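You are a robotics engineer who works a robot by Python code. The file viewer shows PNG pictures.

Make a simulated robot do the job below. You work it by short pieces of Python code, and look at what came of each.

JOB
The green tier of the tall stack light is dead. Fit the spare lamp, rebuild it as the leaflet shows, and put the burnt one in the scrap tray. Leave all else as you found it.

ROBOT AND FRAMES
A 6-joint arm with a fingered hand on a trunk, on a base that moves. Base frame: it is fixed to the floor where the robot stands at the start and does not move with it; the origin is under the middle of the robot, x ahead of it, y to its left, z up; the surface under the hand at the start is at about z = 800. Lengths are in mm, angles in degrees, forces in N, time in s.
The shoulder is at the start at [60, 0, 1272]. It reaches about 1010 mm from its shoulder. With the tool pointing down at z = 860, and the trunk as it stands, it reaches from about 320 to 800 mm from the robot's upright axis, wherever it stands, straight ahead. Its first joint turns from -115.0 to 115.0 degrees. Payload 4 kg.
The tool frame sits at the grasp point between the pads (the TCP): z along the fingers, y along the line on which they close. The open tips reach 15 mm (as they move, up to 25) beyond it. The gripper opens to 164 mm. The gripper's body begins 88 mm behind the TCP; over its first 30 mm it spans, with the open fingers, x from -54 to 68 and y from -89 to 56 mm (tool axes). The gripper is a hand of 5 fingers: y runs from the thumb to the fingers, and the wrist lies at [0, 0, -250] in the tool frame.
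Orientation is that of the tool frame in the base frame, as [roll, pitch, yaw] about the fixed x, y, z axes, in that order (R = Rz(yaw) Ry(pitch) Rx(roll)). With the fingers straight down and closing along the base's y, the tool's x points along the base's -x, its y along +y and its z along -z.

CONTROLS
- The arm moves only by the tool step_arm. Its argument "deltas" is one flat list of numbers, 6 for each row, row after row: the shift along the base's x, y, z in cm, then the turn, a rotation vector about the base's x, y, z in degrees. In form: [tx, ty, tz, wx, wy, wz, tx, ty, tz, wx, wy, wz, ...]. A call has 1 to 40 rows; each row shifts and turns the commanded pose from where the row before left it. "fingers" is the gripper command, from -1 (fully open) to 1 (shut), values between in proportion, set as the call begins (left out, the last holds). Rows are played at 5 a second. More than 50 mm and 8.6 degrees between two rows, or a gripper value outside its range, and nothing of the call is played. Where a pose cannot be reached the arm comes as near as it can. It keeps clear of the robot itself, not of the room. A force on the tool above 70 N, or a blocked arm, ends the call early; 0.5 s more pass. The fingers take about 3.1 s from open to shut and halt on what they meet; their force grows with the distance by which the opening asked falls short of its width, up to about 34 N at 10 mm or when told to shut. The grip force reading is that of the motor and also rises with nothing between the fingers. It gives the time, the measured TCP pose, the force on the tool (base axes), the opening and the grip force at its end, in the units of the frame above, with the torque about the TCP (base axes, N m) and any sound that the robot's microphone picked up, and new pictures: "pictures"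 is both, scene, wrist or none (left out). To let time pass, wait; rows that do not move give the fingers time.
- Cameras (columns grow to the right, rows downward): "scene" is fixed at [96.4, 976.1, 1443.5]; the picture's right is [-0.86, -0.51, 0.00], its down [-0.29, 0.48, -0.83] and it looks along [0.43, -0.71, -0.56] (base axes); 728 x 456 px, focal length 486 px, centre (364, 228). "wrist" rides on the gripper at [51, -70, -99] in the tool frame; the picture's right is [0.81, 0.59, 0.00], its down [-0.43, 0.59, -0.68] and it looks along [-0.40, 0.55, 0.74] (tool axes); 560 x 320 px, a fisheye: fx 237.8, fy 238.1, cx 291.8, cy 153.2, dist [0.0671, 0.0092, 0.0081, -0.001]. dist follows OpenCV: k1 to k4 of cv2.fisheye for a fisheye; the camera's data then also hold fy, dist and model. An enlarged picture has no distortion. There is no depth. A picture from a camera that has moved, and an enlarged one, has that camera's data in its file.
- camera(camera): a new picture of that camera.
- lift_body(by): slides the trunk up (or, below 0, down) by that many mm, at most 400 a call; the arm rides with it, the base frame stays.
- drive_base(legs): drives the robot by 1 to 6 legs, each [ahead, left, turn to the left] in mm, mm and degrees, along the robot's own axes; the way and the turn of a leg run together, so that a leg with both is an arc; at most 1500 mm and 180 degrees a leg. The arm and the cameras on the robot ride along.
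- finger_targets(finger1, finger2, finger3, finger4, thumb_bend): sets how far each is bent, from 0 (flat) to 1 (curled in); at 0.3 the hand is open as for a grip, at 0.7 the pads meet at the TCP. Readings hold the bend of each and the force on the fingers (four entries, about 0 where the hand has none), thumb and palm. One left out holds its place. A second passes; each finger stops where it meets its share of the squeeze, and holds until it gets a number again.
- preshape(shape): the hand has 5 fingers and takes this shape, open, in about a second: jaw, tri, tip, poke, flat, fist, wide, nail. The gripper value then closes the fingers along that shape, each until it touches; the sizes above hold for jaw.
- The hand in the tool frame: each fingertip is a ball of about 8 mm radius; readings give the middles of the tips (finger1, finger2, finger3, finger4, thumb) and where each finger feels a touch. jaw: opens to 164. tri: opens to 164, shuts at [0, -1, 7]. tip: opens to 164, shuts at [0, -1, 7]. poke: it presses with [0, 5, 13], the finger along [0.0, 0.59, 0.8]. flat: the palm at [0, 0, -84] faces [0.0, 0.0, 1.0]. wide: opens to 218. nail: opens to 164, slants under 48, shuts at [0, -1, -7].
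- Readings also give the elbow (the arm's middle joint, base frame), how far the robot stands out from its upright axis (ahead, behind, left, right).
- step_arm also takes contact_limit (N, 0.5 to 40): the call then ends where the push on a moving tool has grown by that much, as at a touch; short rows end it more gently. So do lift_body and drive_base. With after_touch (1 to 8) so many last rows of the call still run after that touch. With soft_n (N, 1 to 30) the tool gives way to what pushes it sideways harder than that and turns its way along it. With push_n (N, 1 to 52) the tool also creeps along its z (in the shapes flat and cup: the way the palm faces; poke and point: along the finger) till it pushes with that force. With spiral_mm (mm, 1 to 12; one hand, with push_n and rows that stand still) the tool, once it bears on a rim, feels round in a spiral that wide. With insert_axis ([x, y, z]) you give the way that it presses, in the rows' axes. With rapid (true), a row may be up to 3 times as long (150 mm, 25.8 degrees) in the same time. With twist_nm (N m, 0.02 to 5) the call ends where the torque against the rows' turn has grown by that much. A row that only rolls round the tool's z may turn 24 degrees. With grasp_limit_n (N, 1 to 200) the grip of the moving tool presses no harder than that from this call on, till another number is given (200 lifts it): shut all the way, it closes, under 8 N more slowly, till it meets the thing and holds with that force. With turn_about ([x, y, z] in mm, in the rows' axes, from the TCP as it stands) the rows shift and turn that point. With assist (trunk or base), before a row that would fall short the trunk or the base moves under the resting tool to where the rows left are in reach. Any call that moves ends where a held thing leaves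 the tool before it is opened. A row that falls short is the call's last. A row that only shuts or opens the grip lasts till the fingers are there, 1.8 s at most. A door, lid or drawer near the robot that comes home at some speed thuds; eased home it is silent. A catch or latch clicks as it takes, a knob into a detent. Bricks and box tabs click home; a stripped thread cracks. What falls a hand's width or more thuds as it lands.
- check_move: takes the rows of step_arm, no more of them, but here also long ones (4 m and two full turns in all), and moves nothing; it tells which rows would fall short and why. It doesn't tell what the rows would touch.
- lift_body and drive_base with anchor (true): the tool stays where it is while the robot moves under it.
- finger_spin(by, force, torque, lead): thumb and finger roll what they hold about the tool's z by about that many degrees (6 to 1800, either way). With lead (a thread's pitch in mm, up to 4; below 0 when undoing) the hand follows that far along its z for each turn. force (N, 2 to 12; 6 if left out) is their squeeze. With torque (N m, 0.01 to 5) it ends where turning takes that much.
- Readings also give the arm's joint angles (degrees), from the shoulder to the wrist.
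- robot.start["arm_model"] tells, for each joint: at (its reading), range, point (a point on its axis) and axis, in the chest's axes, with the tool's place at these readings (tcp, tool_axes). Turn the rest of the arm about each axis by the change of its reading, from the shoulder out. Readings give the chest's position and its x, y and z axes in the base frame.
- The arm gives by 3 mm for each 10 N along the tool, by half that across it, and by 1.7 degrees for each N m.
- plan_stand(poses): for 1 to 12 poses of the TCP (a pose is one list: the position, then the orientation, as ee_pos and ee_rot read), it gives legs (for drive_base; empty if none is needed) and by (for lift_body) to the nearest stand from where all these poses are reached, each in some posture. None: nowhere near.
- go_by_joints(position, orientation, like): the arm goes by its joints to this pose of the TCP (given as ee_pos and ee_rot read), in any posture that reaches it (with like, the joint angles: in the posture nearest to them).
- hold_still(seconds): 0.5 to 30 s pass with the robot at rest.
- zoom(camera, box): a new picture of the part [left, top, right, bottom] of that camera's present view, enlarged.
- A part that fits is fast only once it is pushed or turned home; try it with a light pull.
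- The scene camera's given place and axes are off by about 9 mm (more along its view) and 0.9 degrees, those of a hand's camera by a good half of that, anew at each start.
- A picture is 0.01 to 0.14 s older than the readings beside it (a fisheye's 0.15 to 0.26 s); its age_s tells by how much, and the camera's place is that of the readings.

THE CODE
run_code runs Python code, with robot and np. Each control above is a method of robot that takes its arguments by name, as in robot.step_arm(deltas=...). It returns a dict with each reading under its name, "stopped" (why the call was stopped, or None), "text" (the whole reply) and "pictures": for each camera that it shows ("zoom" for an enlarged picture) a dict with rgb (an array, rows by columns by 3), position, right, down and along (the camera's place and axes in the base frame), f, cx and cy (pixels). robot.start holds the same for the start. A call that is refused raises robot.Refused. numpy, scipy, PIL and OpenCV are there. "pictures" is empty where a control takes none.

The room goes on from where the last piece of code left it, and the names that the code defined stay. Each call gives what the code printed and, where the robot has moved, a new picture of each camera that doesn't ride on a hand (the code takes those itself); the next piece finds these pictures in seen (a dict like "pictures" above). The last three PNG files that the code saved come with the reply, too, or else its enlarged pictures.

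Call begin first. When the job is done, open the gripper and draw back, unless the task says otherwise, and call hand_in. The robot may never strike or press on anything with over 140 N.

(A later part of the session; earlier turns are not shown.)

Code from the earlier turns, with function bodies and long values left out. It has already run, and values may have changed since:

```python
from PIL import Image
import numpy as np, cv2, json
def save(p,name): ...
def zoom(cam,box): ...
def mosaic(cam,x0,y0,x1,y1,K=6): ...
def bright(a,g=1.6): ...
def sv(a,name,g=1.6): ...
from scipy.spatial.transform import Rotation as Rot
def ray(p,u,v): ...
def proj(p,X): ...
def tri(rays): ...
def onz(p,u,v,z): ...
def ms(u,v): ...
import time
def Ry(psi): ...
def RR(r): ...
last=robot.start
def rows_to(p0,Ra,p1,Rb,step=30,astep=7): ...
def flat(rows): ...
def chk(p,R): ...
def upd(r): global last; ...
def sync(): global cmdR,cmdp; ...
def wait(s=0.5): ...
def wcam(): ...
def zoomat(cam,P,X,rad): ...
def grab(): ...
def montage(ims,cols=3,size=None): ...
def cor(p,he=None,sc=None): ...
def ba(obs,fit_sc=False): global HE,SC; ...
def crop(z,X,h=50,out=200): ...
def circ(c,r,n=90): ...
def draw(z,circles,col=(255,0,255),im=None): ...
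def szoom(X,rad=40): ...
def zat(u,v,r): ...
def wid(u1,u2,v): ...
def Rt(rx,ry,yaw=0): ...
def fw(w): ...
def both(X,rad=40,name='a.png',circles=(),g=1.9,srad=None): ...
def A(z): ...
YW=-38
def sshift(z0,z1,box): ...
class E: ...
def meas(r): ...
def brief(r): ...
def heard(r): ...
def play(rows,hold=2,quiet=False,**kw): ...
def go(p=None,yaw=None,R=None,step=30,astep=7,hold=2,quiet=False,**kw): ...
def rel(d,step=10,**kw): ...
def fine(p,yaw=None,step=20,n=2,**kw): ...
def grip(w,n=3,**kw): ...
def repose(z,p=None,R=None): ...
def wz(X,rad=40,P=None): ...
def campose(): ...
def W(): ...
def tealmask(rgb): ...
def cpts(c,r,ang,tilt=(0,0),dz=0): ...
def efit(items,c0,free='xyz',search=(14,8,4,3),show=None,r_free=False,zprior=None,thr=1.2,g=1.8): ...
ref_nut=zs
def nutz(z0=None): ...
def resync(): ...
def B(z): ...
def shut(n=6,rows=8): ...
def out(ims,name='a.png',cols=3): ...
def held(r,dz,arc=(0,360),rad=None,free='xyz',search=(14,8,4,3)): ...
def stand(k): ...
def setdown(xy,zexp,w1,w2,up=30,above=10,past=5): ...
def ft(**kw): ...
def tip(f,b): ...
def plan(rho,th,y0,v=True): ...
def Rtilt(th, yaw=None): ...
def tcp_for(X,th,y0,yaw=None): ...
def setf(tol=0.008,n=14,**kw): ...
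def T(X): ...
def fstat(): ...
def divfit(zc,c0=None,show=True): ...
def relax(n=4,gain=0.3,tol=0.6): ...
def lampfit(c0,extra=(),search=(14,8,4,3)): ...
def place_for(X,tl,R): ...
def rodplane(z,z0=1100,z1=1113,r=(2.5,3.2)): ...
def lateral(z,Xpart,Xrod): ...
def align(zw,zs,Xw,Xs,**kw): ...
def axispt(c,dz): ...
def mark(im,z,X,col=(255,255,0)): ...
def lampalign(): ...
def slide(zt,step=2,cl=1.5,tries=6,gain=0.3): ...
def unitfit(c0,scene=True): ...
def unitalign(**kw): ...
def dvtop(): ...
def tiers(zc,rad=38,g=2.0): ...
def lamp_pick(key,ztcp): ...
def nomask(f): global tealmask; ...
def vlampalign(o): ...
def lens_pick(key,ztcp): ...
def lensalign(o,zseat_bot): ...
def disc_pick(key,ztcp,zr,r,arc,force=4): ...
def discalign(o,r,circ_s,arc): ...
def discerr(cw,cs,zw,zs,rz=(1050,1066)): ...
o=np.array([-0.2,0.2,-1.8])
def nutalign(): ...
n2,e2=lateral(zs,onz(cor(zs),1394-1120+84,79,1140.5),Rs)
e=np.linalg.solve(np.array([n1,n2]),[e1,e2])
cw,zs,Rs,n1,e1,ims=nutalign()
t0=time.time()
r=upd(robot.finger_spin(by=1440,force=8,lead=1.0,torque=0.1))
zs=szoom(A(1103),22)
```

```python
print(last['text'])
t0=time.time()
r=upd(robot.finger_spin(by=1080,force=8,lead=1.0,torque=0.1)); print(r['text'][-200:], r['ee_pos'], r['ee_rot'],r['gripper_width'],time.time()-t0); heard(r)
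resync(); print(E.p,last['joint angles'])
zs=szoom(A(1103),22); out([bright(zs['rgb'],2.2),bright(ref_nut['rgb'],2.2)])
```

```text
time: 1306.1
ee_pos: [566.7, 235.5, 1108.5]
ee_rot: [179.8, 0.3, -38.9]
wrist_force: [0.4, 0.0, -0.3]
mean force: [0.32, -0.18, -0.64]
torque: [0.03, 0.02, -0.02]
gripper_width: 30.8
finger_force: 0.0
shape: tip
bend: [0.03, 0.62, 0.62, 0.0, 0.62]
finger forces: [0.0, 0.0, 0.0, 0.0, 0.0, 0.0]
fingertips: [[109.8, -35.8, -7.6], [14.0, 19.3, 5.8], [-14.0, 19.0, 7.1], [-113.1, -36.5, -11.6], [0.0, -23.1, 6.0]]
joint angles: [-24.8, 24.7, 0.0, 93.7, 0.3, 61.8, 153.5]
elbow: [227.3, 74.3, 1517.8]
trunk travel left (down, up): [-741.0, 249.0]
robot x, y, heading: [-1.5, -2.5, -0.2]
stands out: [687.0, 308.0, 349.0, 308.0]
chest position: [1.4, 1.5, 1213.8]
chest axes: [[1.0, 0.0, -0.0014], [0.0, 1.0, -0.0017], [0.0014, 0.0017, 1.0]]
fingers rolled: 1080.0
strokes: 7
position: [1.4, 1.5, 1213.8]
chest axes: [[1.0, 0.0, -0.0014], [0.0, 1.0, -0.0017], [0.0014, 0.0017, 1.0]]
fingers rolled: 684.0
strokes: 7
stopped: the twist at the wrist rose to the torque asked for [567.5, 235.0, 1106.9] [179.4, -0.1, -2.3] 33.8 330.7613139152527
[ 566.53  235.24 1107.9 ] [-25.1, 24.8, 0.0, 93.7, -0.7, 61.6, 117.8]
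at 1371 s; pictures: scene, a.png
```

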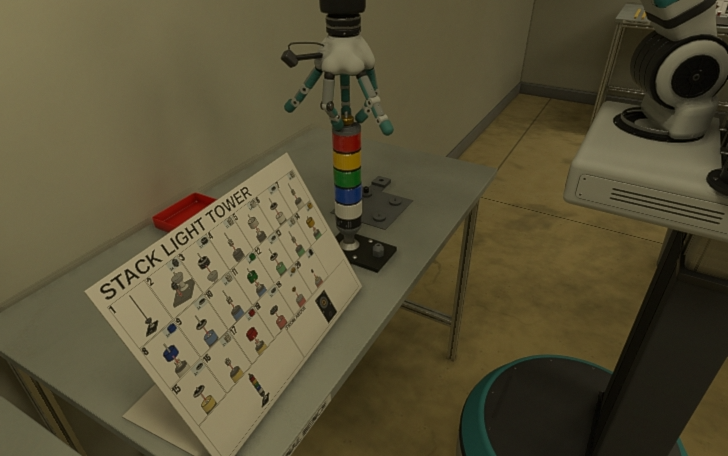

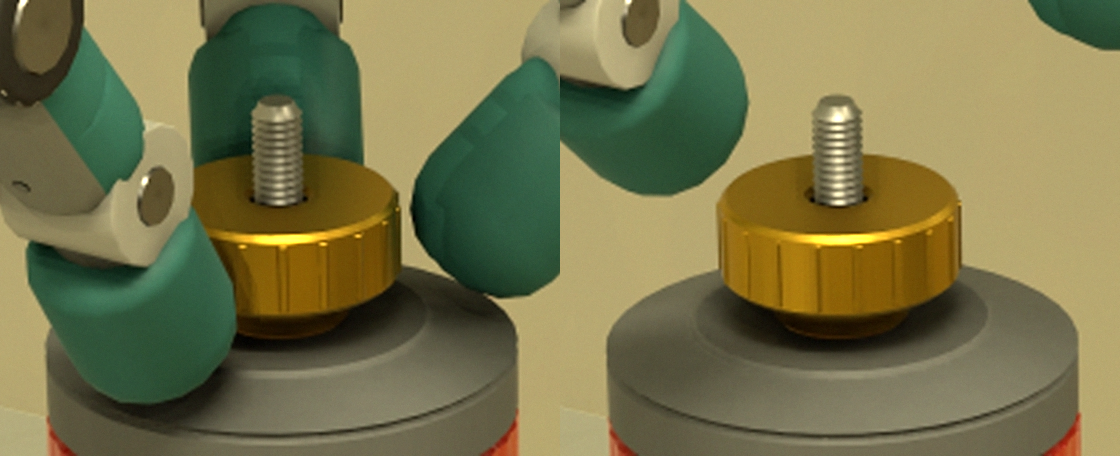

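```python
grip(46,3,grasp_limit_n=20)
go([566.4,235.7,1108.6],-110,astep=6,quiet=True); go([566.4,235.7,1108.6],-10,astep=6,hold=3); W()
shut(14,rows=6); relax(gain=0.2)
z0=szoom(A(1103),22)
for i in range(8):
    r=play([[0,0,0,0,0,-2.0]]*2,hold=3,quiet=True,twist_nm=0.2); 
    print(i,r['ee_rot'],r['torque'],r.get('mean force'),r['stopped'])
    if r['stopped'] or abs(r['torque'][2])>0.24: break
z1=szoom(A(1103),22); out([bright(z0['rgb'],2.2),bright(z1['rgb'],2.2)])
```

```text
t 1380.0 est [ 566.5  235.6 1107.9] read [566.5, 235.5, 1107.6] [-179.7, -0.2, 169.8] F [-0.37, -0.16, 0.07] w 46.9 ff [0.0, 0.0, 0.0, 0.1, 0.0, 0.0] stop 
w 24.1 ff [0.0, 6.6, 4.7, 0.1, 7.6, 0.1] F [-0.56, 0.62, 0.08] ['touch: [-, [8.0, 10.7, 6.7], [-8.4, 10.8, 6.1], -, [0.5, -12.5, 6.0]]'] [[97.6, -31.0, 2.0], [11.3, 14.5, 6.8], [-10.9, 16.7, 5.5], [-98.5, -32.4, 1.3], [0.4, -17.5, 6.2]]
bend [0.2, 0.65, 0.65, 0.28, 0.64] ff [0.0, 6.4, 5.2, 0.1, 9.1, 0.1] F [0.96, -0.4, -0.02] T [0.02, 0.01, 0.02] ['touch: [-, [6.8, 11.1, 7.2], [-8.3, 11.7, 5.3], -, [0.0, -12.8, 6.0]]'] [[10.6, 14.2, 6.6], [-10.9, 16.7, 5.5], [0.3, -19.0, 6.6]]
0 [-179.6, -0.2, 166.3] [0.07, 0.02, 0.06] [1.89, 0.05, -0.1] None
1 [-180.0, 0.0, 162.3] [-0.01, -0.02, 0.1] [1.9, -0.01, -0.07] None
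2 [-179.8, -0.3, 158.0] [0.05, 0.01, 0.1] [1.23, 2.27, 0.15] None
3 [-179.8, -0.2, 154.1] [0.04, 0.03, 0.12] [1.24, 2.26, 0.06] None
4 [-179.8, -0.4, 150.2] [0.04, 0.0, 0.09] [0.91, 2.26, -0.12] None
5 [179.9, -0.3, 146.3] [0.0, 0.01, 0.11] [1.62, 0.91, -0.04] None
6 [-179.9, -0.4, 142.4] [-0.01, 0.03, 0.11] [1.57, 2.51, -0.01] None
7 [-179.8, -0.5, 138.4] [0.04, -0.02, 0.13] [1.17, 2.56, -0.14] None
at 1399 s; pictures: scene, a.png
```

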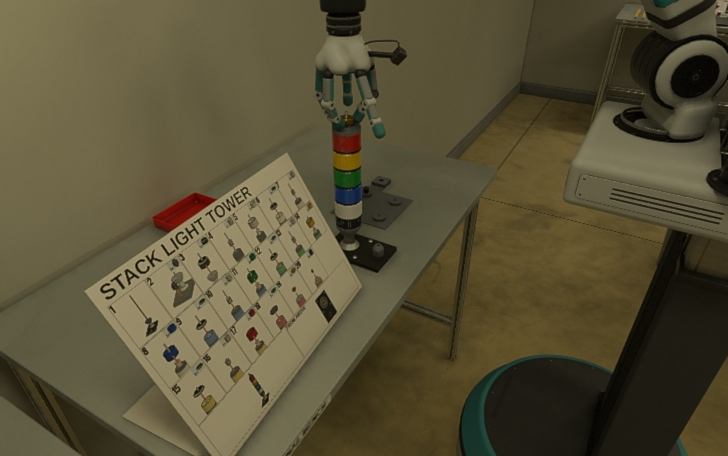

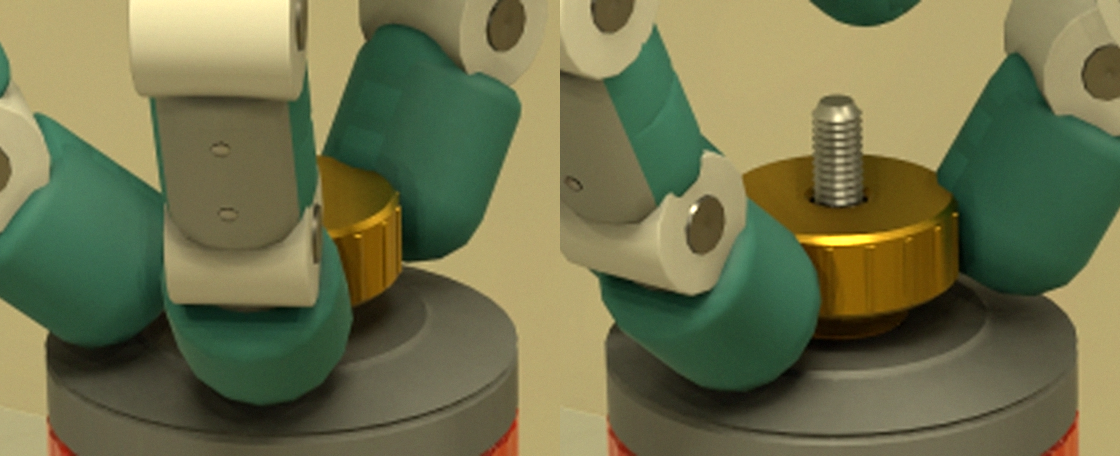

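```python
ims=[bright(z1['rgb'],2.2)[120:380,224:504]]
for i in range(3):
    r=play([[0,0,0,0,0,-2.5]]*2,hold=4,quiet=True,twist_nm=0.2); print(i,r['ee_rot'],r['torque'],r.get('mean force'),r['finger forces'],r['stopped'])
    z2=szoom(A(1103),22); ims.append(bright(z2['rgb'],2.2)[120:380,224:504])
Image.fromarray(cv2.resize(np.vstack([i[90:200] for i in ims]),None,fx=2.5,fy=2.5,interpolation=cv2.INTER_CUBIC)).save('a.png')
```

```text
0 [-179.9, -0.3, 133.2] [0.01, 0.01, 0.1] [1.16, 3.0, 0.18] [0.1, 9.9, 8.3, 0.1, 11.7, 0.0] None
1 [179.8, -0.2, 128.2] [0.01, 0.01, 0.15] [1.08, 1.61, 0.34] [0.0, 9.9, 8.3, 0.1, 12.4, 0.0] None
2 [-179.9, -0.3, 123.2] [0.01, 0.01, 0.16] [0.89, 2.58, 0.6] [0.0, 9.1, 8.2, 0.0, 11.7, 0.0] None
at 1404 s; pictures: scene, a.png
```

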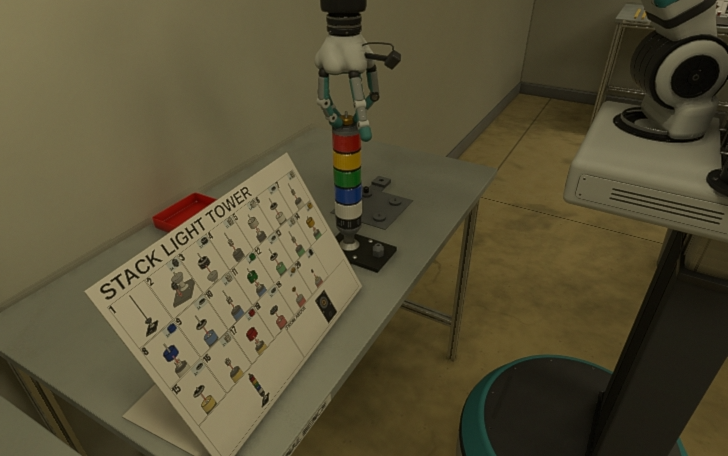

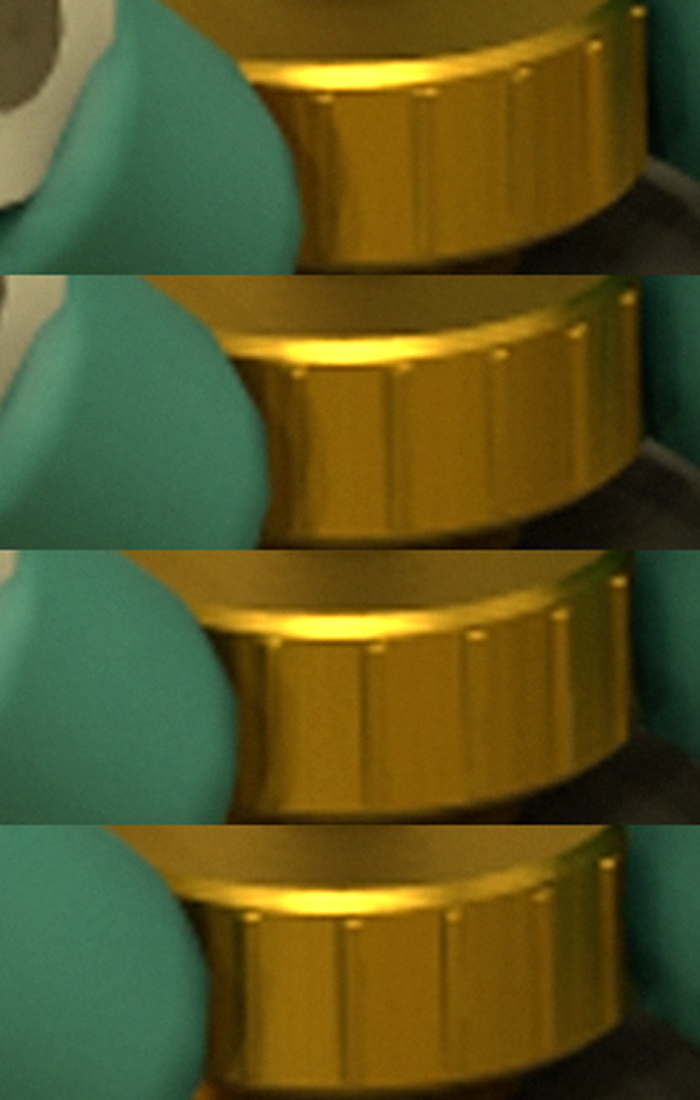

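```python
def edge_y(z,x0,x1,y0,y1,ch=None,mode='grad'):
    f=z['rgb'].astype(float); 
    s=(f[...,0]-f[...,2])/(f.sum(2)+10) if ch is None else f[...,ch]
    pr=s[y0:y1,x0:x1].mean(1); g=np.abs(np.gradient(pr)) if mode=='grad' else pr-pr.min(); j=np.argmax(g); a=max(j-4,0); w=g[a:j+5]**2
    return y0+a+(w*np.arange(len(w))).sum()/w.sum()
def nuth(z):
    return np.array([edge_y(z,392,412,145,175),edge_y(z,370,400,228,252,0,'peak'),edge_y(z,372,402,303,328,0)]), edge_y(z,352,370,88,104,1)
print(ref_nut['cx'],ref_nut['cy'],z2['cx'],z2['cy'])
for n,z in [('ref',ref_nut),('after spin',zs),('z1',z1),('now',z2)]: print(n,*nuth(z))
a=bright(ref_nut['rgb'],2.2)[80:360,340:500]; b=bright(z2['rgb'],2.2)[80:360,340:500]
Image.fromarray(cv2.resize(np.hstack([a,b]),None,fx=3,fy=3,interpolation=cv2.INTER_CUBIC)).save('a.png')
```

```text
646.4 1968.8 646.4 1968.8
ref [155.3  238.6  314.49] 94.99531959483059
after spin [154.62 238.6  313.99] 94.94547053649957
z1 [156.39 239.38 314.99] 95.0117592697837
now [156.48 239.61 314.64] 94.9956650531031
at 1404 s; pictures: a.png
```

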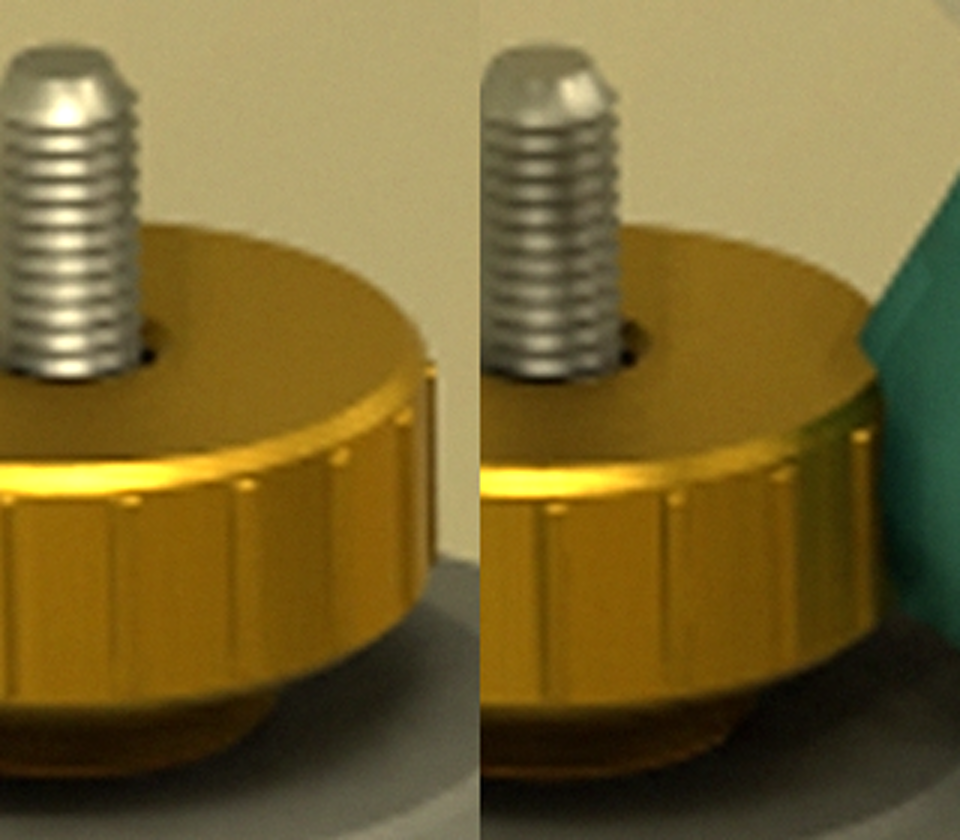

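```python
grip(34,3,grasp_limit_n=20); grip(48,3); resync()
rel([0,0,55],step=6,contact_limit=3,quiet=True)
go([640,40,1160],YW,quiet=True); grip(36,3); go([654,12.6,900],YW,quiet=True); W(); go([654,12.6,856],YW,step=10,hold=3,quiet=True)
z=wz([654,12.6,815],28); c=efit([(z,[(0,16,-130,60)])],[654,12.6,809.7],'xy'); print('stand',c,efit.info); ims=efit.ims
ct=efit([(z,[(0,3.7,0,360),(-3.5,7.5,100,260)])],[c[0],c[1],826],'xy',search=(10,5,3)); print('cap',ct,efit.info); ims+=efit.ims
out(ims)
```

```text
stand [653.97  12.44 809.7 ] (59, 59)
cap [654.33  12.04 826.  ] (35, 65)
at 1418 s; pictures: scene, a.png
```

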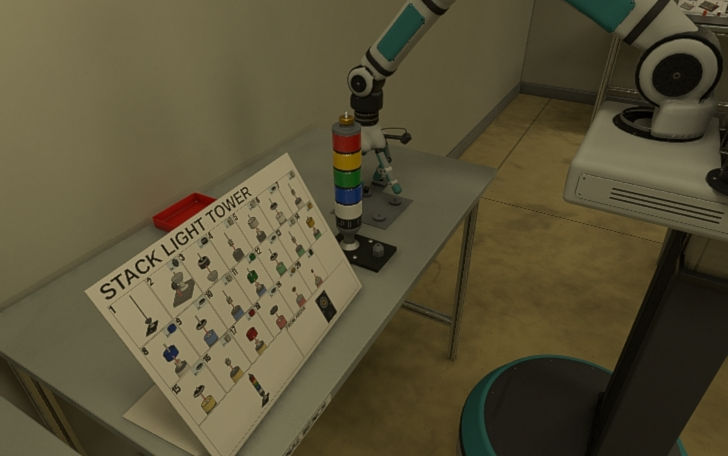

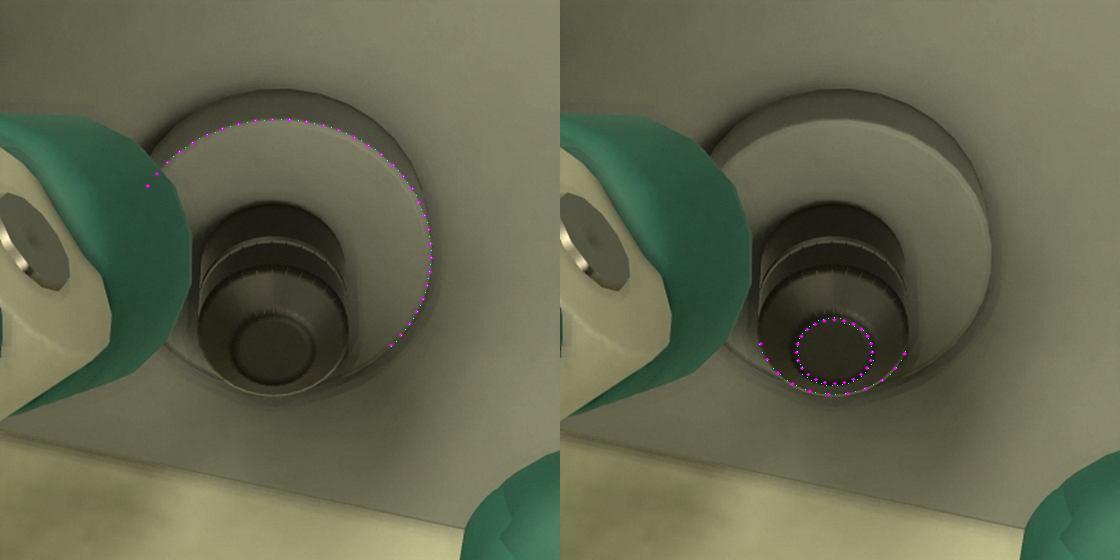

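```python
r=go([654.3,12.1,832],YW,step=3,contact_limit=2,quiet=True); assert not r['stopped']
r=go([654.3,12.1,826.0],YW,step=0.8,contact_limit=1.5)
if r['stopped']: rel([0,0,0.6])
shut(8,rows=8)
r=rel([0,0,16],step=1.5,contact_limit=4); 
ims=[wz(E.p+[0,0,-8],24)]
go([650,30,1160],YW,quiet=True); go(B(1160),YW,step=25,quiet=True); W()
go(B(1141),YW,step=5,hold=3)
def capalign():
    c0=E.p+[0,0,0]; P=W(); zw=wz(c0-[0,0,12],30,P); zs=szoom(c0-[0,0,16],22)
    cw=nomask(lambda: efit([(zw,[(0,3.7,0,360),(-3.5,7.5,110,250)])],c0,'xy',search=(12,6,3,2.5))); iw=efit.ims[0]; print('wrist',cw,'rel',cw[:3]-E.p,efit.info)
    Rw,r1=rodplane(zw,1108,1114,(2.7,3.2)); Rs,r2=rodplane(zs,1108,1114)
    n1,e1=lateral(zw,cw,Rw); print('wrist lateral',e1,Rw,r1)
    mark(iw,zw,Rw); is_=bright(zs['rgb'],2.4); mark(is_,zs,Rs); mark(is_,zs,np.r_[Rs[:2],cw[2]]); mark(is_,zs,np.r_[Rs[:2],cw[2]-16])
    return cw,zs,Rs,n1,e1,[iw,is_]
cw,zs,Rs,n1,e1,i2=capalign(); out(ims+i2)
```

```text
t 1422.4 est [654.3  12.3 825.8] read [654.3, 13.6, 824.8] [179.9, -0.4, 142.0] F [-0.51, -0.44, 0.16] w 36.0 ff [0.0, 0.0, 0.1, 0.0, 0.0, 0.0] stop 
w 10.6 ff [0.1, 4.4, 6.6, 0.1, 8.3, 0.0] F [0.45, 0.26, 1.52] ['touch: [-, [3.7, 5.0, 7.3], [-6.8, 7.4, 9.1], -, [-1.0, -8.0, 7.4]]'] [[91.0, -29.1, 3.9], [8.2, 10.5, 6.9], [-8.6, 9.4, 6.1], [-89.9, -29.0, 5.3], [0.6, -13.4, 5.2]]
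t 1428.9 est [654.2  12.4 842. ] read [653.4, 13.3, 842.8] [-180.0, -0.3, 141.8] F [-0.01, 0.05, 0.13] w 10.5 ff [0.0, 4.3, 4.0, 0.0, 7.7, 0.0] stop 
t 1435.8 est [ 565.6  236.  1141. ] read [563.7, 236.2, 1141.2] [180.0, 0.1, 141.9] F [-0.01, 0.13, -0.04] w 12.4 ff [0.0, 3.7, 2.7, 0.0, 5.4, 0.0] stop 
wrist [ 567.35  235.25 1141.04] rel [ 1.95 -0.71 -0.33] (41, 63)
wrist lateral 0.12243770864485679 [ 566.87  235.   1110.  ] 3.1499999999999986
at 1436 s; pictures: scene, a.png
```

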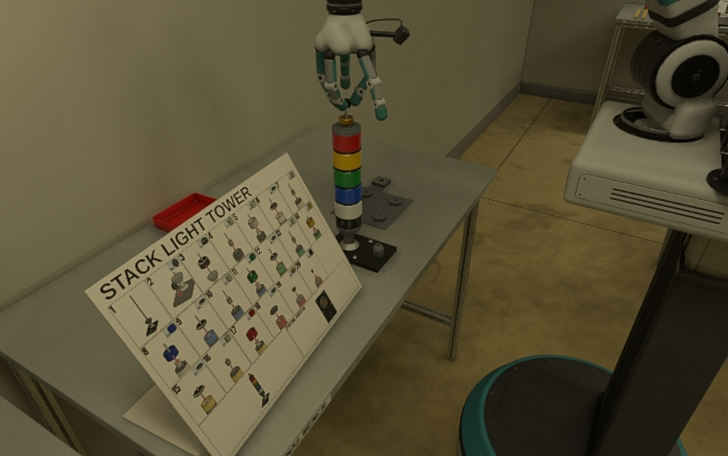

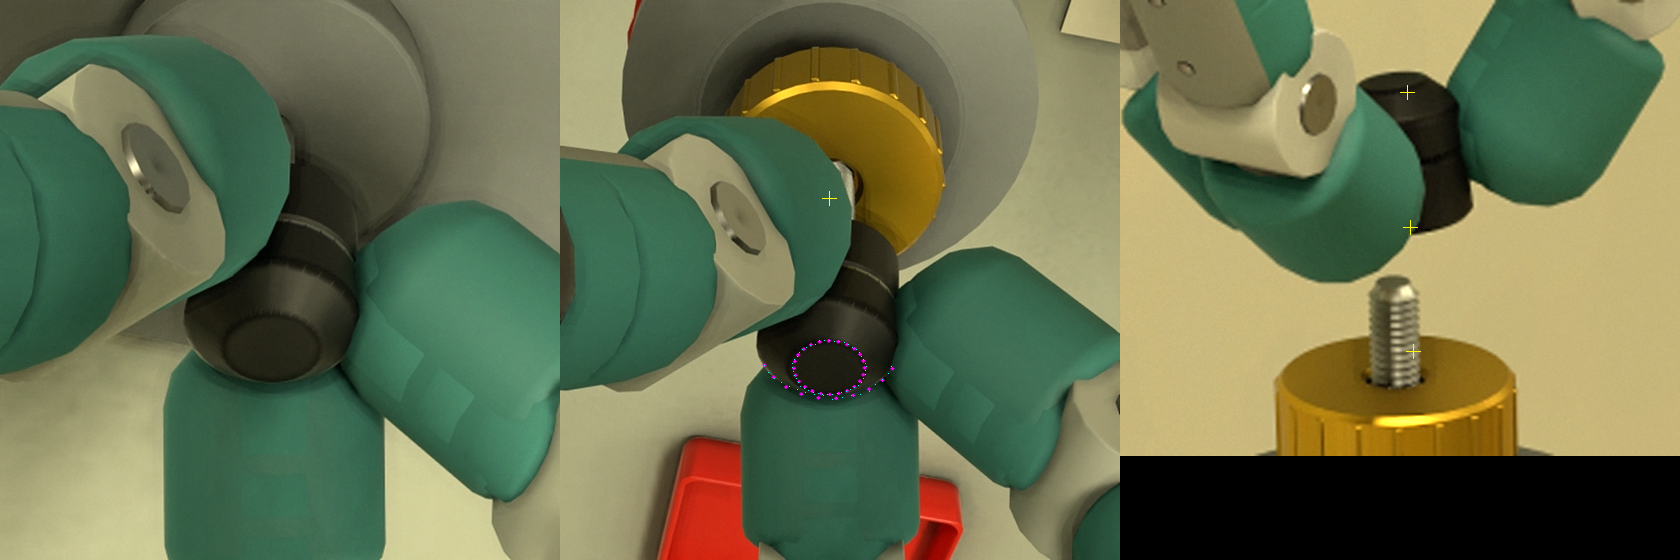

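```python
go([566,236,1143],-56,hold=3,astep=4)
P=W(); c0=E.p+[0,0,0]
zw=wz(c0-[0,0,6],18,P); zs=szoom(c0-[0,0,14],20); zn=wz(A(1106),26,P)
out([bright(zw['rgb'],3),bright(zs['rgb'],3),bright(zn['rgb'],1.8)])
```

```text
t 1437.4 est [ 565.8  236.1 1142.8] read [564.8, 236.7, 1141.7] [-180.0, 0.0, 124.2] F [-0.11, -0.08, -0.11] w 12.6 ff [0.1, 3.5, 2.7, 0.0, 5.2, 0.0] stop
at 1437 s; pictures: scene, a.png
```

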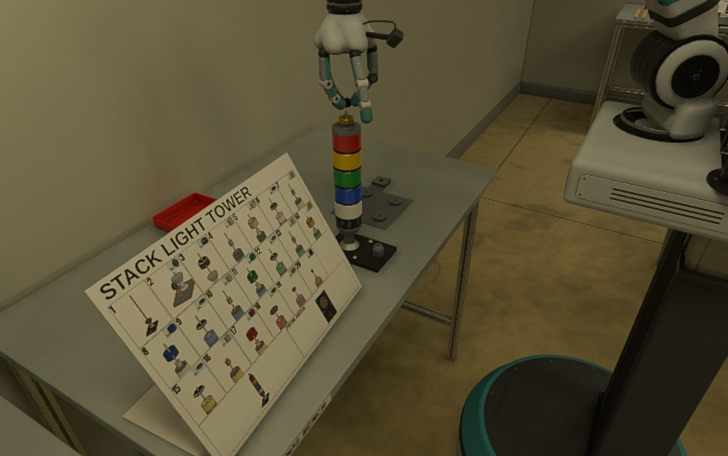

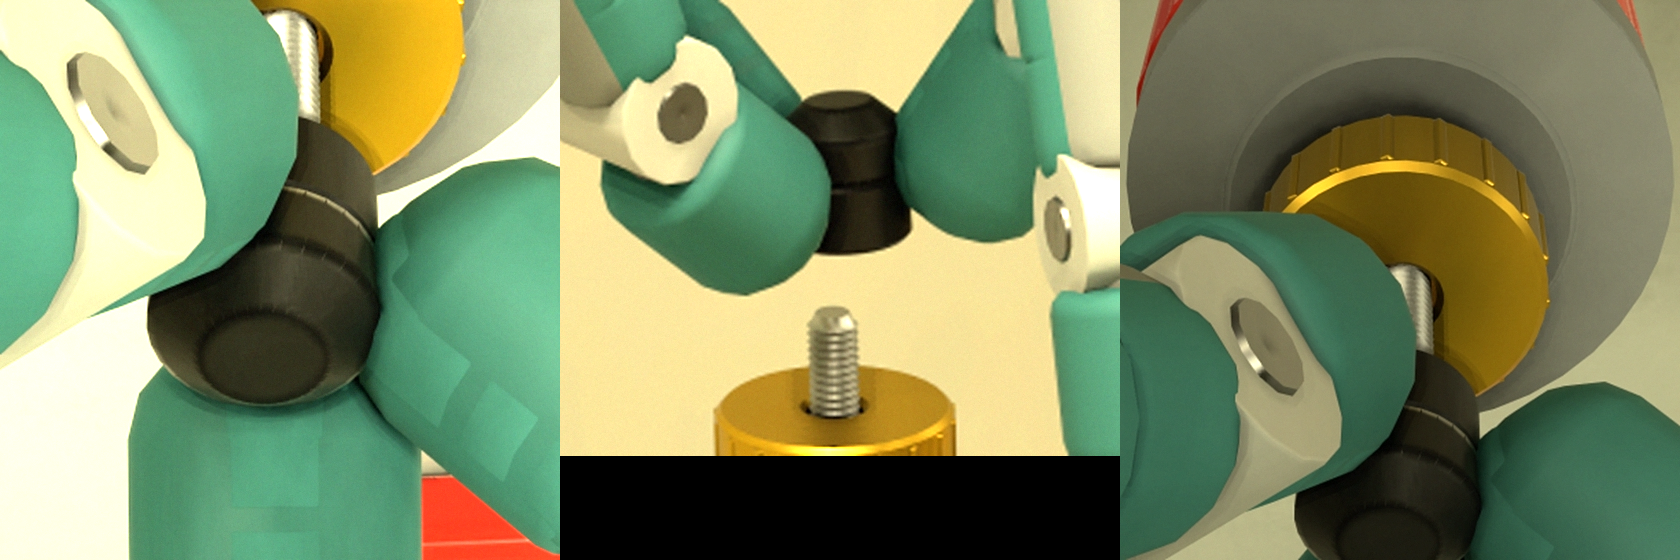

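```python
def capfit(zw,zs,zn,c0):
    cn=efit([(zn,[(0,13.98,-170,30)])],B(1105.8),'xy',search=(12,6,3)); print('nut (wrist)',cn,efit.info); inut=efit.ims[0]
    cns=efit([(zs,[(0,14.0,110,250),(-2,14.3,75,105),(-2,14.3,-105,-75),(11.0,2.9,60,300)])],A(1106.3),'xy',search=(8,4,3)); print('nut (scene)',cns,efit.info)
    zw2=dict(zw); zw2['position']=zw['position']+np.r_[cns[:2]-cn[:2],0]
    c=nomask(lambda: efit([(zw2,[(0,3.9,0,360),(-3.6,7.5,85,250),(-9.3,7.5,-80,-5),(-16,7.5,-75,-15)]),(zs,[(0,3.9,100,260),(-16,7.5,-25,88),(-9.3,7.5,-15,40)])],c0,'xyzab',search=(12,8,5,3,3),g=3,thr=0.8))
    print('cap',c,efit.info); bot=axispt(c,-16); print('bottom - rod',bot[:2]-cns[:2],bot[2])
    return c,cns,efit.ims+[inut]
c0,_=tri([ray(cor(zw),265,353),ray(cor(zs),362,99)]); print(c0,_)
c,cns,ims=capfit(zw,zs,zn,c0); out(ims)
```

```text
[ 565.72  235.24 1143.57] [0.16404626789345259, 0.1640462678934457]
nut (wrist) [ 567.22  236.24 1105.8 ] (58, 63)
nut (scene) [ 567.27  235.28 1106.3 ] (62, 97)
cap [ 566.39  234.26 1143.14    0.65    0.84    0.  ] (72, 121)
bottom - rod [-1.11 -0.84] 1127.1395055290177
at 1437 s; pictures: a.png
```

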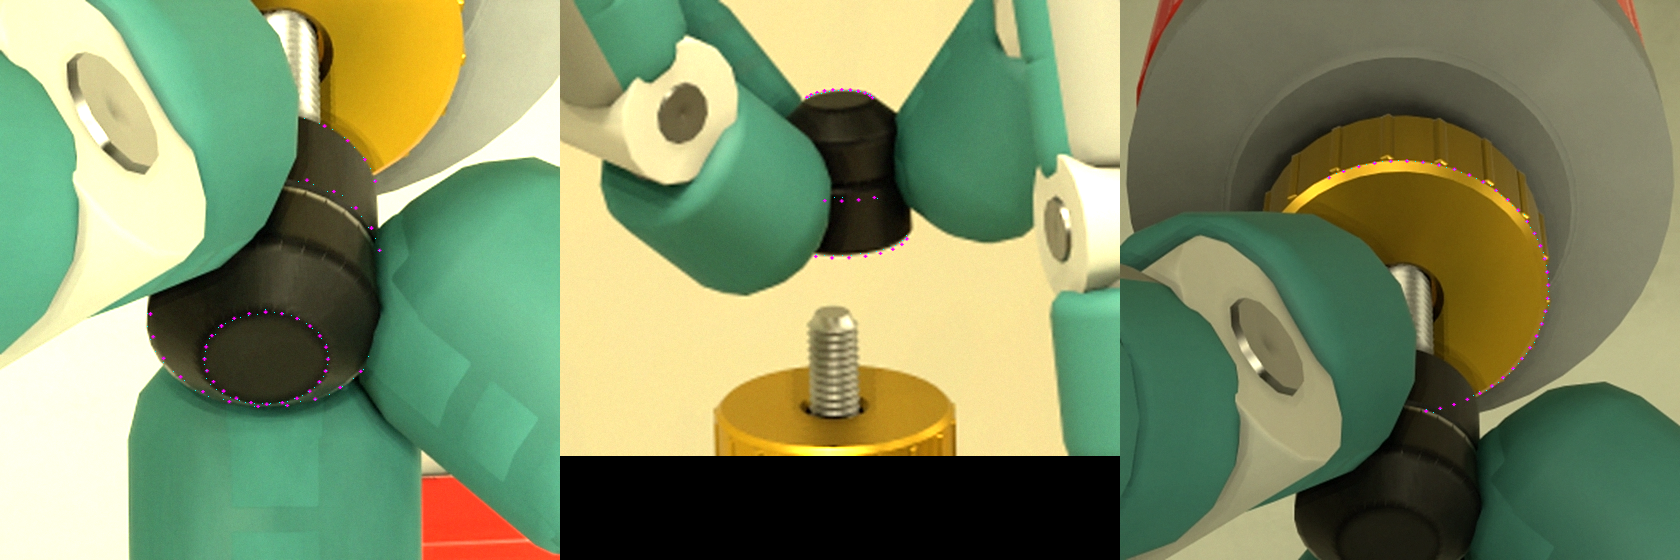

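```python
Rc=Rot.from_rotvec([0,-4,0],degrees=True).as_matrix()@E.R
go(E.p+[0.77,1.07,-3],R=Rc,astep=2,hold=3)
P=W(); c0=E.p.copy()
zw=wz(c0-[0,0,10],20,P); zs=szoom(A(1125),20)
iw=bright(zw['rgb'],2.6); is_=bright(zs['rgb'],3)
cn=efit([(wz(A(1106),26,P),[(0,13.98,-170,30)])],B(1105.8),'xy',search=(12,6,3)); print(cn,efit.info)
for zz in(1110,1118,1124,1130,1140):
    mark(iw,zw,[cn[0],cn[1],zz]); mark(is_,zs,[566.6,236.2,zz])
iw=draw(zw,[([cn[0],cn[1],E.p[2]-16],7.5),([cn[0],cn[1],E.p[2]-3.3],7.5)],im=iw); is_=draw(zs,[([566.6,236.2,E.p[2]-15.7],7.5),([566.6,236.2,E.p[2]+0.7],3.9)],im=is_)
out([iw,is_])
```

```text
t 1438.5 est [ 566.1  237.3 1139.7] read [565.8, 237.3, 1138.9] [176.7, 2.0, 124.2] F [0.5, 0.1, -0.35] w 12.5 ff [0.0, 3.3, 2.7, 0.0, 5.2, 0.1] stop 
[ 566.26  235.4  1105.8 ] (55, 59)
at 1439 s; pictures: scene, a.png
```

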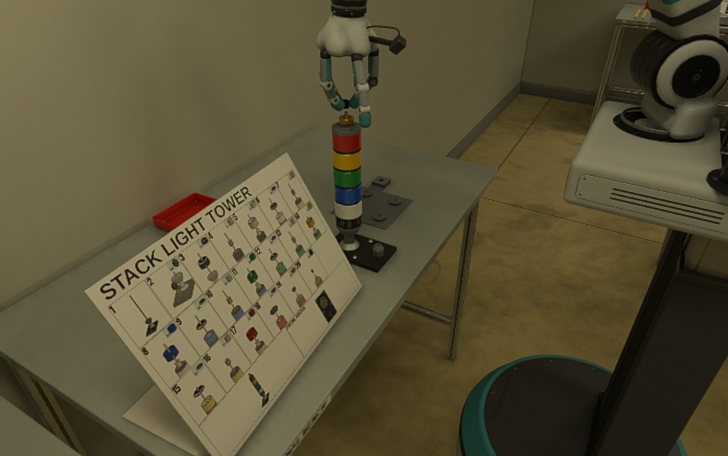

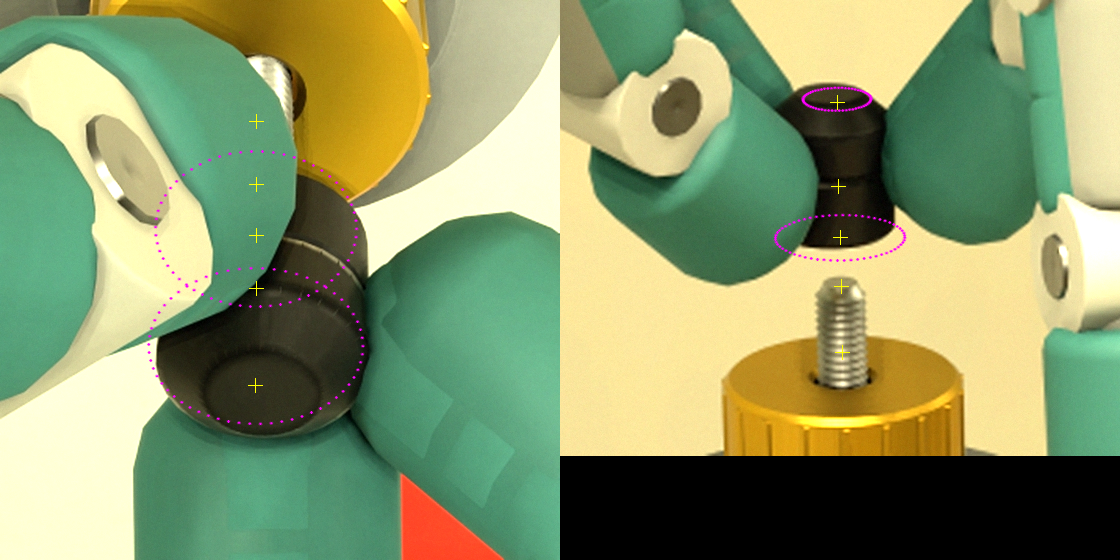

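```python
rel([-1.0,-0.65,-2.5],hold=3)
def capview():
    P=W(); c0=E.p.copy(); zw=wz(c0-[0,0,10],20,P); zs=szoom(A(1123),20)
    iw=bright(zw['rgb'],2.6); is_=bright(zs['rgb'],3)
    cn=efit([(wz(A(1106),26,P),[(0,13.98,-150,10)])],B(1105.8),'xy',search=(12,6,3)); print(cn,efit.info)
    iw=draw(zw,[([cn[0],cn[1],E.p[2]-14.8],7.5),([cn[0],cn[1],E.p[2]-2],7.5)],im=iw); is_=draw(zs,[([566.6,236.2,E.p[2]-14.5],7.5),([566.6,236.2,E.p[2]+1.7],3.9)],im=is_)
    return [iw,is_]
out(capview())
```

```text
t 1439.4 est [ 565.2  236.7 1137.1] read [564.8, 238.0, 1136.4] [176.8, 2.0, 124.2] F [-0.3, -0.04, -0.53] w 12.5 ff [0.0, 3.4, 2.6, 0.0, 5.2, 0.1] stop 
[ 566.64  236.13 1105.8 ] (46, 53)
at 1439 s; pictures: scene, a.png
```

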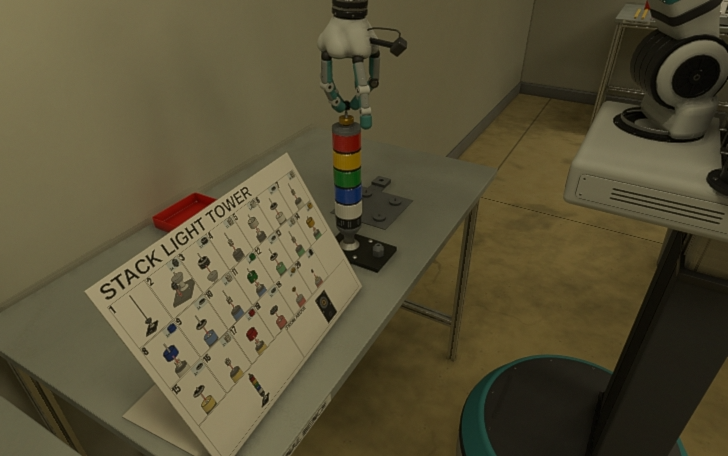

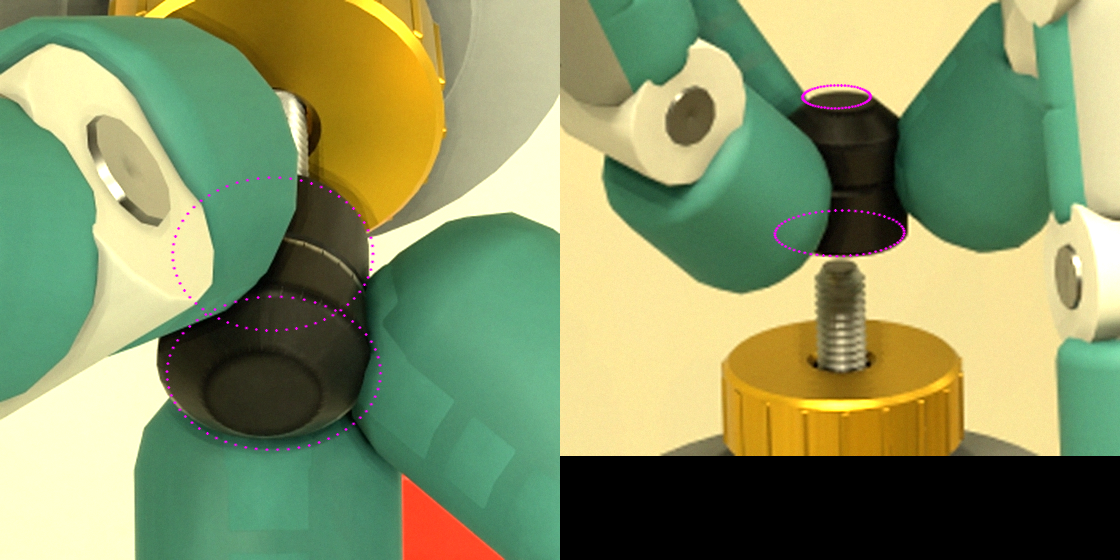

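```python
rel([0.1,0.3,-1],quiet=True)
r=rel([0,0,-11],step=0.6,contact_limit=2); wait(0.6); print(last['mean force'],last['finger forces'])
zs=szoom(A(1113),22); im=draw(zs,[(A(1127),3.9),(A(1111),7.5)],im=bright(zs['rgb'],2.8))
out([im,wz(A(1118),22)])
```

```text
t 1443.3 est [ 565.2  237.  1129.1] read [564.9, 236.1, 1129.1] [176.7, 2.0, 124.2] F [1.2, -0.3, -0.3] w 11.3 ff [0.0, 3.2, 4.4, 0.0, 4.8, 0.0] stop stopped in row 14: the force on the tool changed by as much 
[2.02, 0.35, 0.08] [0.1, 4.3, 4.9, 0.0, 6.3, 0.0]
at 1444 s; pictures: scene, a.png
```

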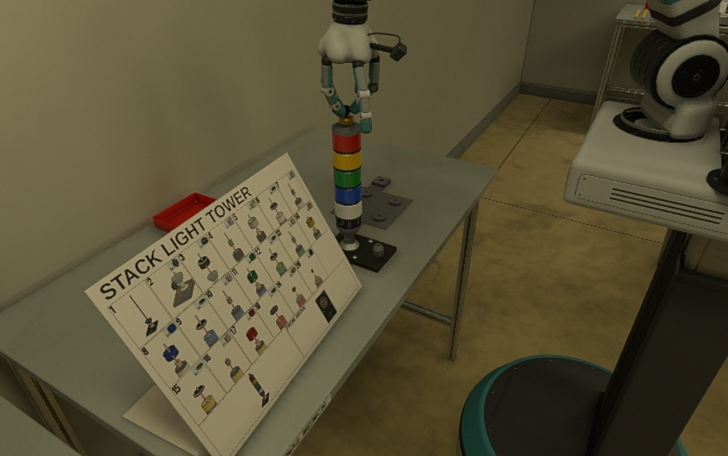

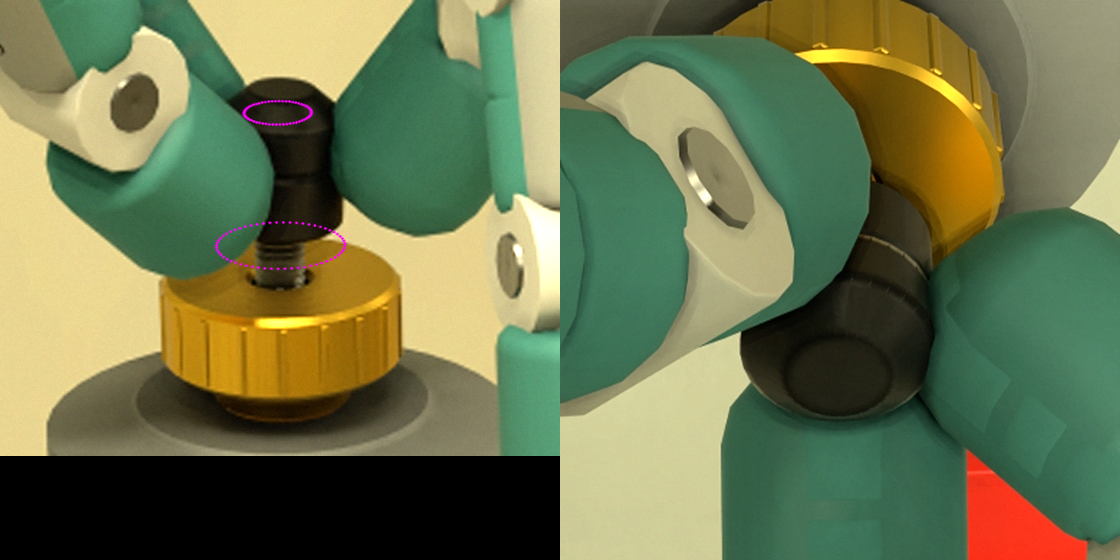

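```python
relax(gain=0.2)
for i in range(5):
    r=rel([0,0,-1.0],step=0.5,contact_limit=7,hold=3,quiet=True); print(round(E.p[2],1),r.get('mean force'),r['finger forces'],r['stopped'])
    if r['stopped'] or 'heard' in r['text'] or r.get('mean force',[0,0,0])[2]>7: break
zs=szoom(A(1113),22); im=draw(zs,[(A(1127),3.9),(A(1111),7.5)],im=bright(zs['rgb'],2.8))
out([im,wz(A(1118),22)])
```

```text
bend [0.27, 0.68, 0.67, 0.27, 0.67] ff [0.0, 4.1, 4.4, 0.0, 6.8, 0.1] F [-0.12, 0.59, 0.01] T [0.0, 0.0, -0.02] ['touch: [-, [4.2, 5.6, 6.6], [-6.0, 5.6, 6.9], -, [0.0, -9.1, 7.1]]'] [[7.9, 9.8, 6.4], [-8.4, 10.2, 7.5], [-0.3, -12.4, 5.9]]
1128.3 [0.79, 0.51, 0.12] [0.0, 4.1, 4.8, 0.0, 6.7, 0.1] None
1127.3 [1.26, 1.21, 0.33] [0.1, 3.4, 3.8, 0.1, 4.6, 0.0] None
1126.4 [1.29, 0.89, 0.75] [0.1, 3.6, 3.7, 0.1, 5.7, 0.1] None
1125.3 [1.0, 0.65, 0.11] [0.0, 3.4, 4.1, 0.0, 5.4, 0.0] None
1124.3 [1.11, 0.48, 0.16] [0.0, 3.4, 4.0, 0.1, 5.4, 0.1] None
at 1456 s; pictures: scene, a.png
```

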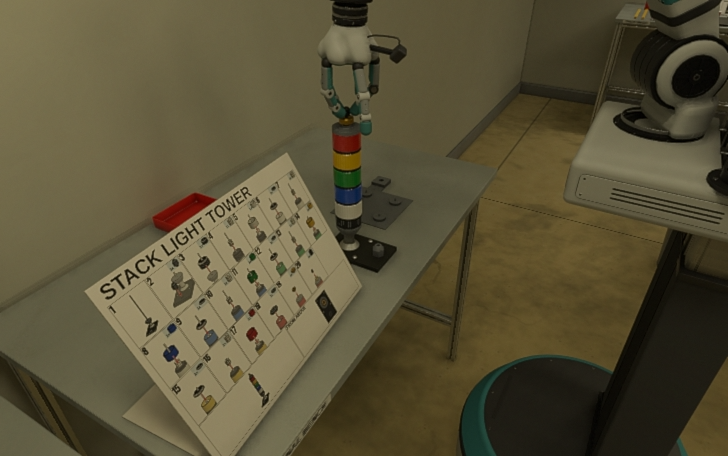

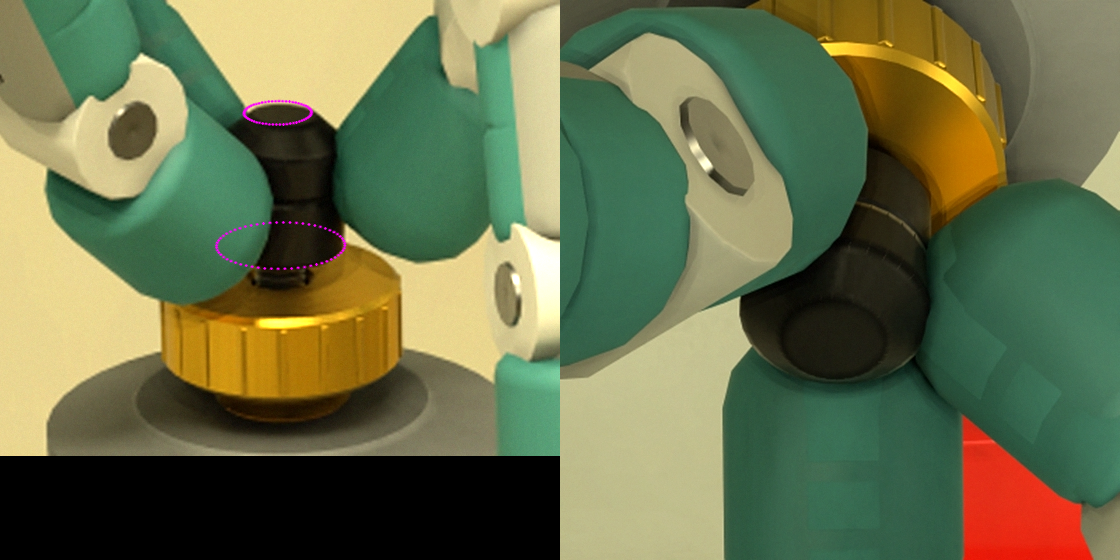

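```python
for i in range(8):
    r=rel([0,0,-0.5],step=0.5,hold=3,quiet=True); print(round(E.p[2],1),r.get('mean force'),r['finger forces'],r['stopped'])
    if r['stopped'] or 'heard' in r['text'] or r.get('mean force',[0,0,0])[2]>6.5: break
zs=szoom(A(1113),22); im=draw(zs,[(A(1127),3.9),(A(1111),7.5)],im=bright(zs['rgb'],2.8))
out([im,wz(A(1118),22)])
```

```text
1124.2 [0.78, 1.58, 2.02] [0.0, 5.1, 4.8, 0.1, 7.2, 0.1] None
1123.7 [0.35, 1.85, 2.08] [0.0, 5.1, 5.0, 0.0, 6.7, 0.0] None
1123.2 [1.14, 2.59, 2.59] [0.1, 5.0, 5.0, 0.1, 6.0, 0.0] None
1122.7 [1.38, 1.02, 4.09] [0.1, 5.0, 5.3, 0.0, 6.5, 0.0] None
1122.2 [0.86, 1.68, 5.0] [0.0, 5.5, 5.1, 0.1, 6.7, 0.0] None
1121.7 [1.42, 1.36, 4.77] [0.1, 5.2, 6.2, 0.0, 6.7, 0.1] None
1121.2 [1.6, 1.54, 5.2] [0.1, 5.2, 6.4, 0.0, 6.8, 0.1] None
1120.7 [0.61, 2.16, 6.48] [0.0, 5.3, 5.8, 0.0, 7.1, 0.0] None
at 1463 s; pictures: scene, a.png
```

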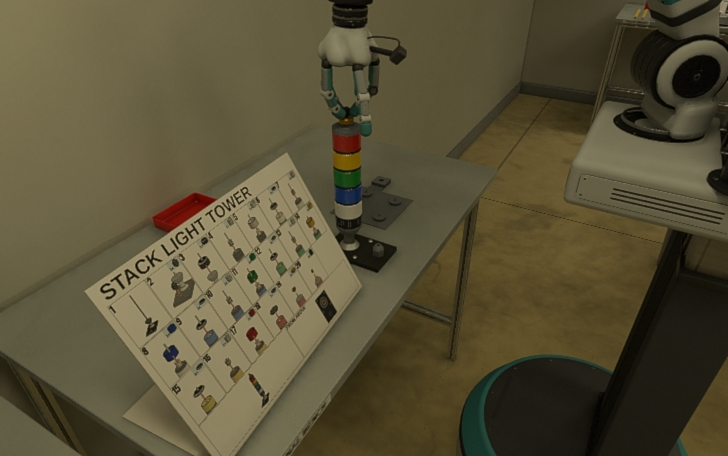

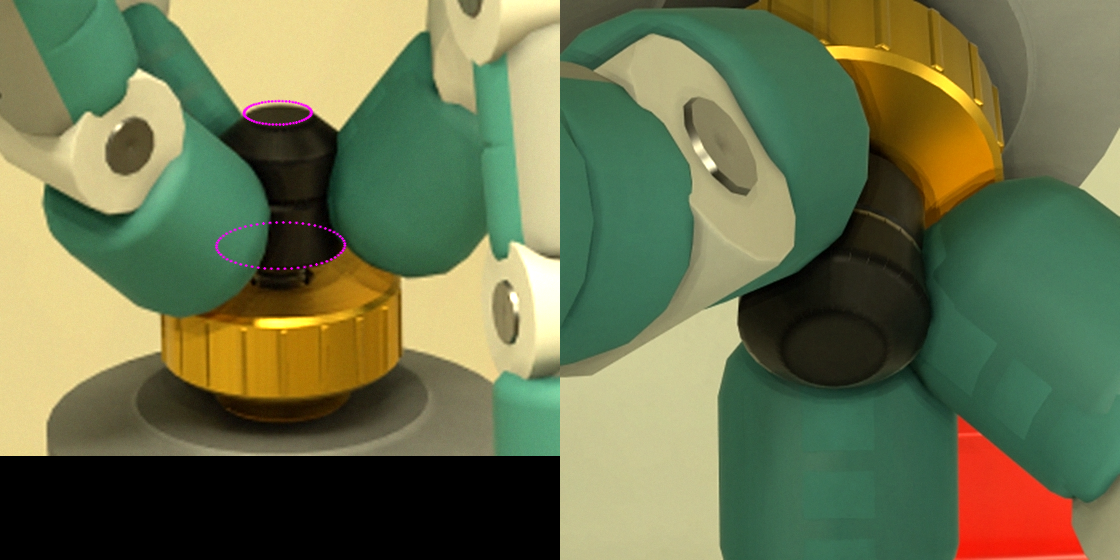

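```python
for i in range(14):
    r=rel([0,0,0.5],step=0.5,hold=3,quiet=True); F=r.get('mean force'); 
    zs=szoom(A(1113),22); f=zs['rgb'].astype(float)[60:130,352:372].mean((1,2)); y=60+np.argmax(-np.gradient(f))
    print(round(E.p[2],1),F,'cap top row',y)
    if 'heard' in r['text'] or F[2]<-1.3 or y<94: break
out([draw(zs,[(A(1127),3.9),(A(1111),7.5)],im=bright(zs['rgb'],2.8))])
```

```text
1124.0 [1.37, 1.72, 5.14] cap top row 105
1124.5 [1.33, 1.62, 4.96] cap top row 105
1125.0 [1.71, 0.99, 3.62] cap top row 105
1125.5 [2.03, 1.0, 3.45] cap top row 105
1126.0 [1.47, 0.25, 2.08] cap top row 105
1126.5 [1.74, 1.67, 0.87] cap top row 105
1126.4 [1.54, 1.67, 0.53] cap top row 104
1126.9 [2.1, 0.75, -0.1] cap top row 103
1124.6 [2.37, 0.6, -0.58] cap top row 103
1125.1 [3.86, 1.22, -1.5] cap top row 102
at 1473 s; pictures: scene, a.png
```

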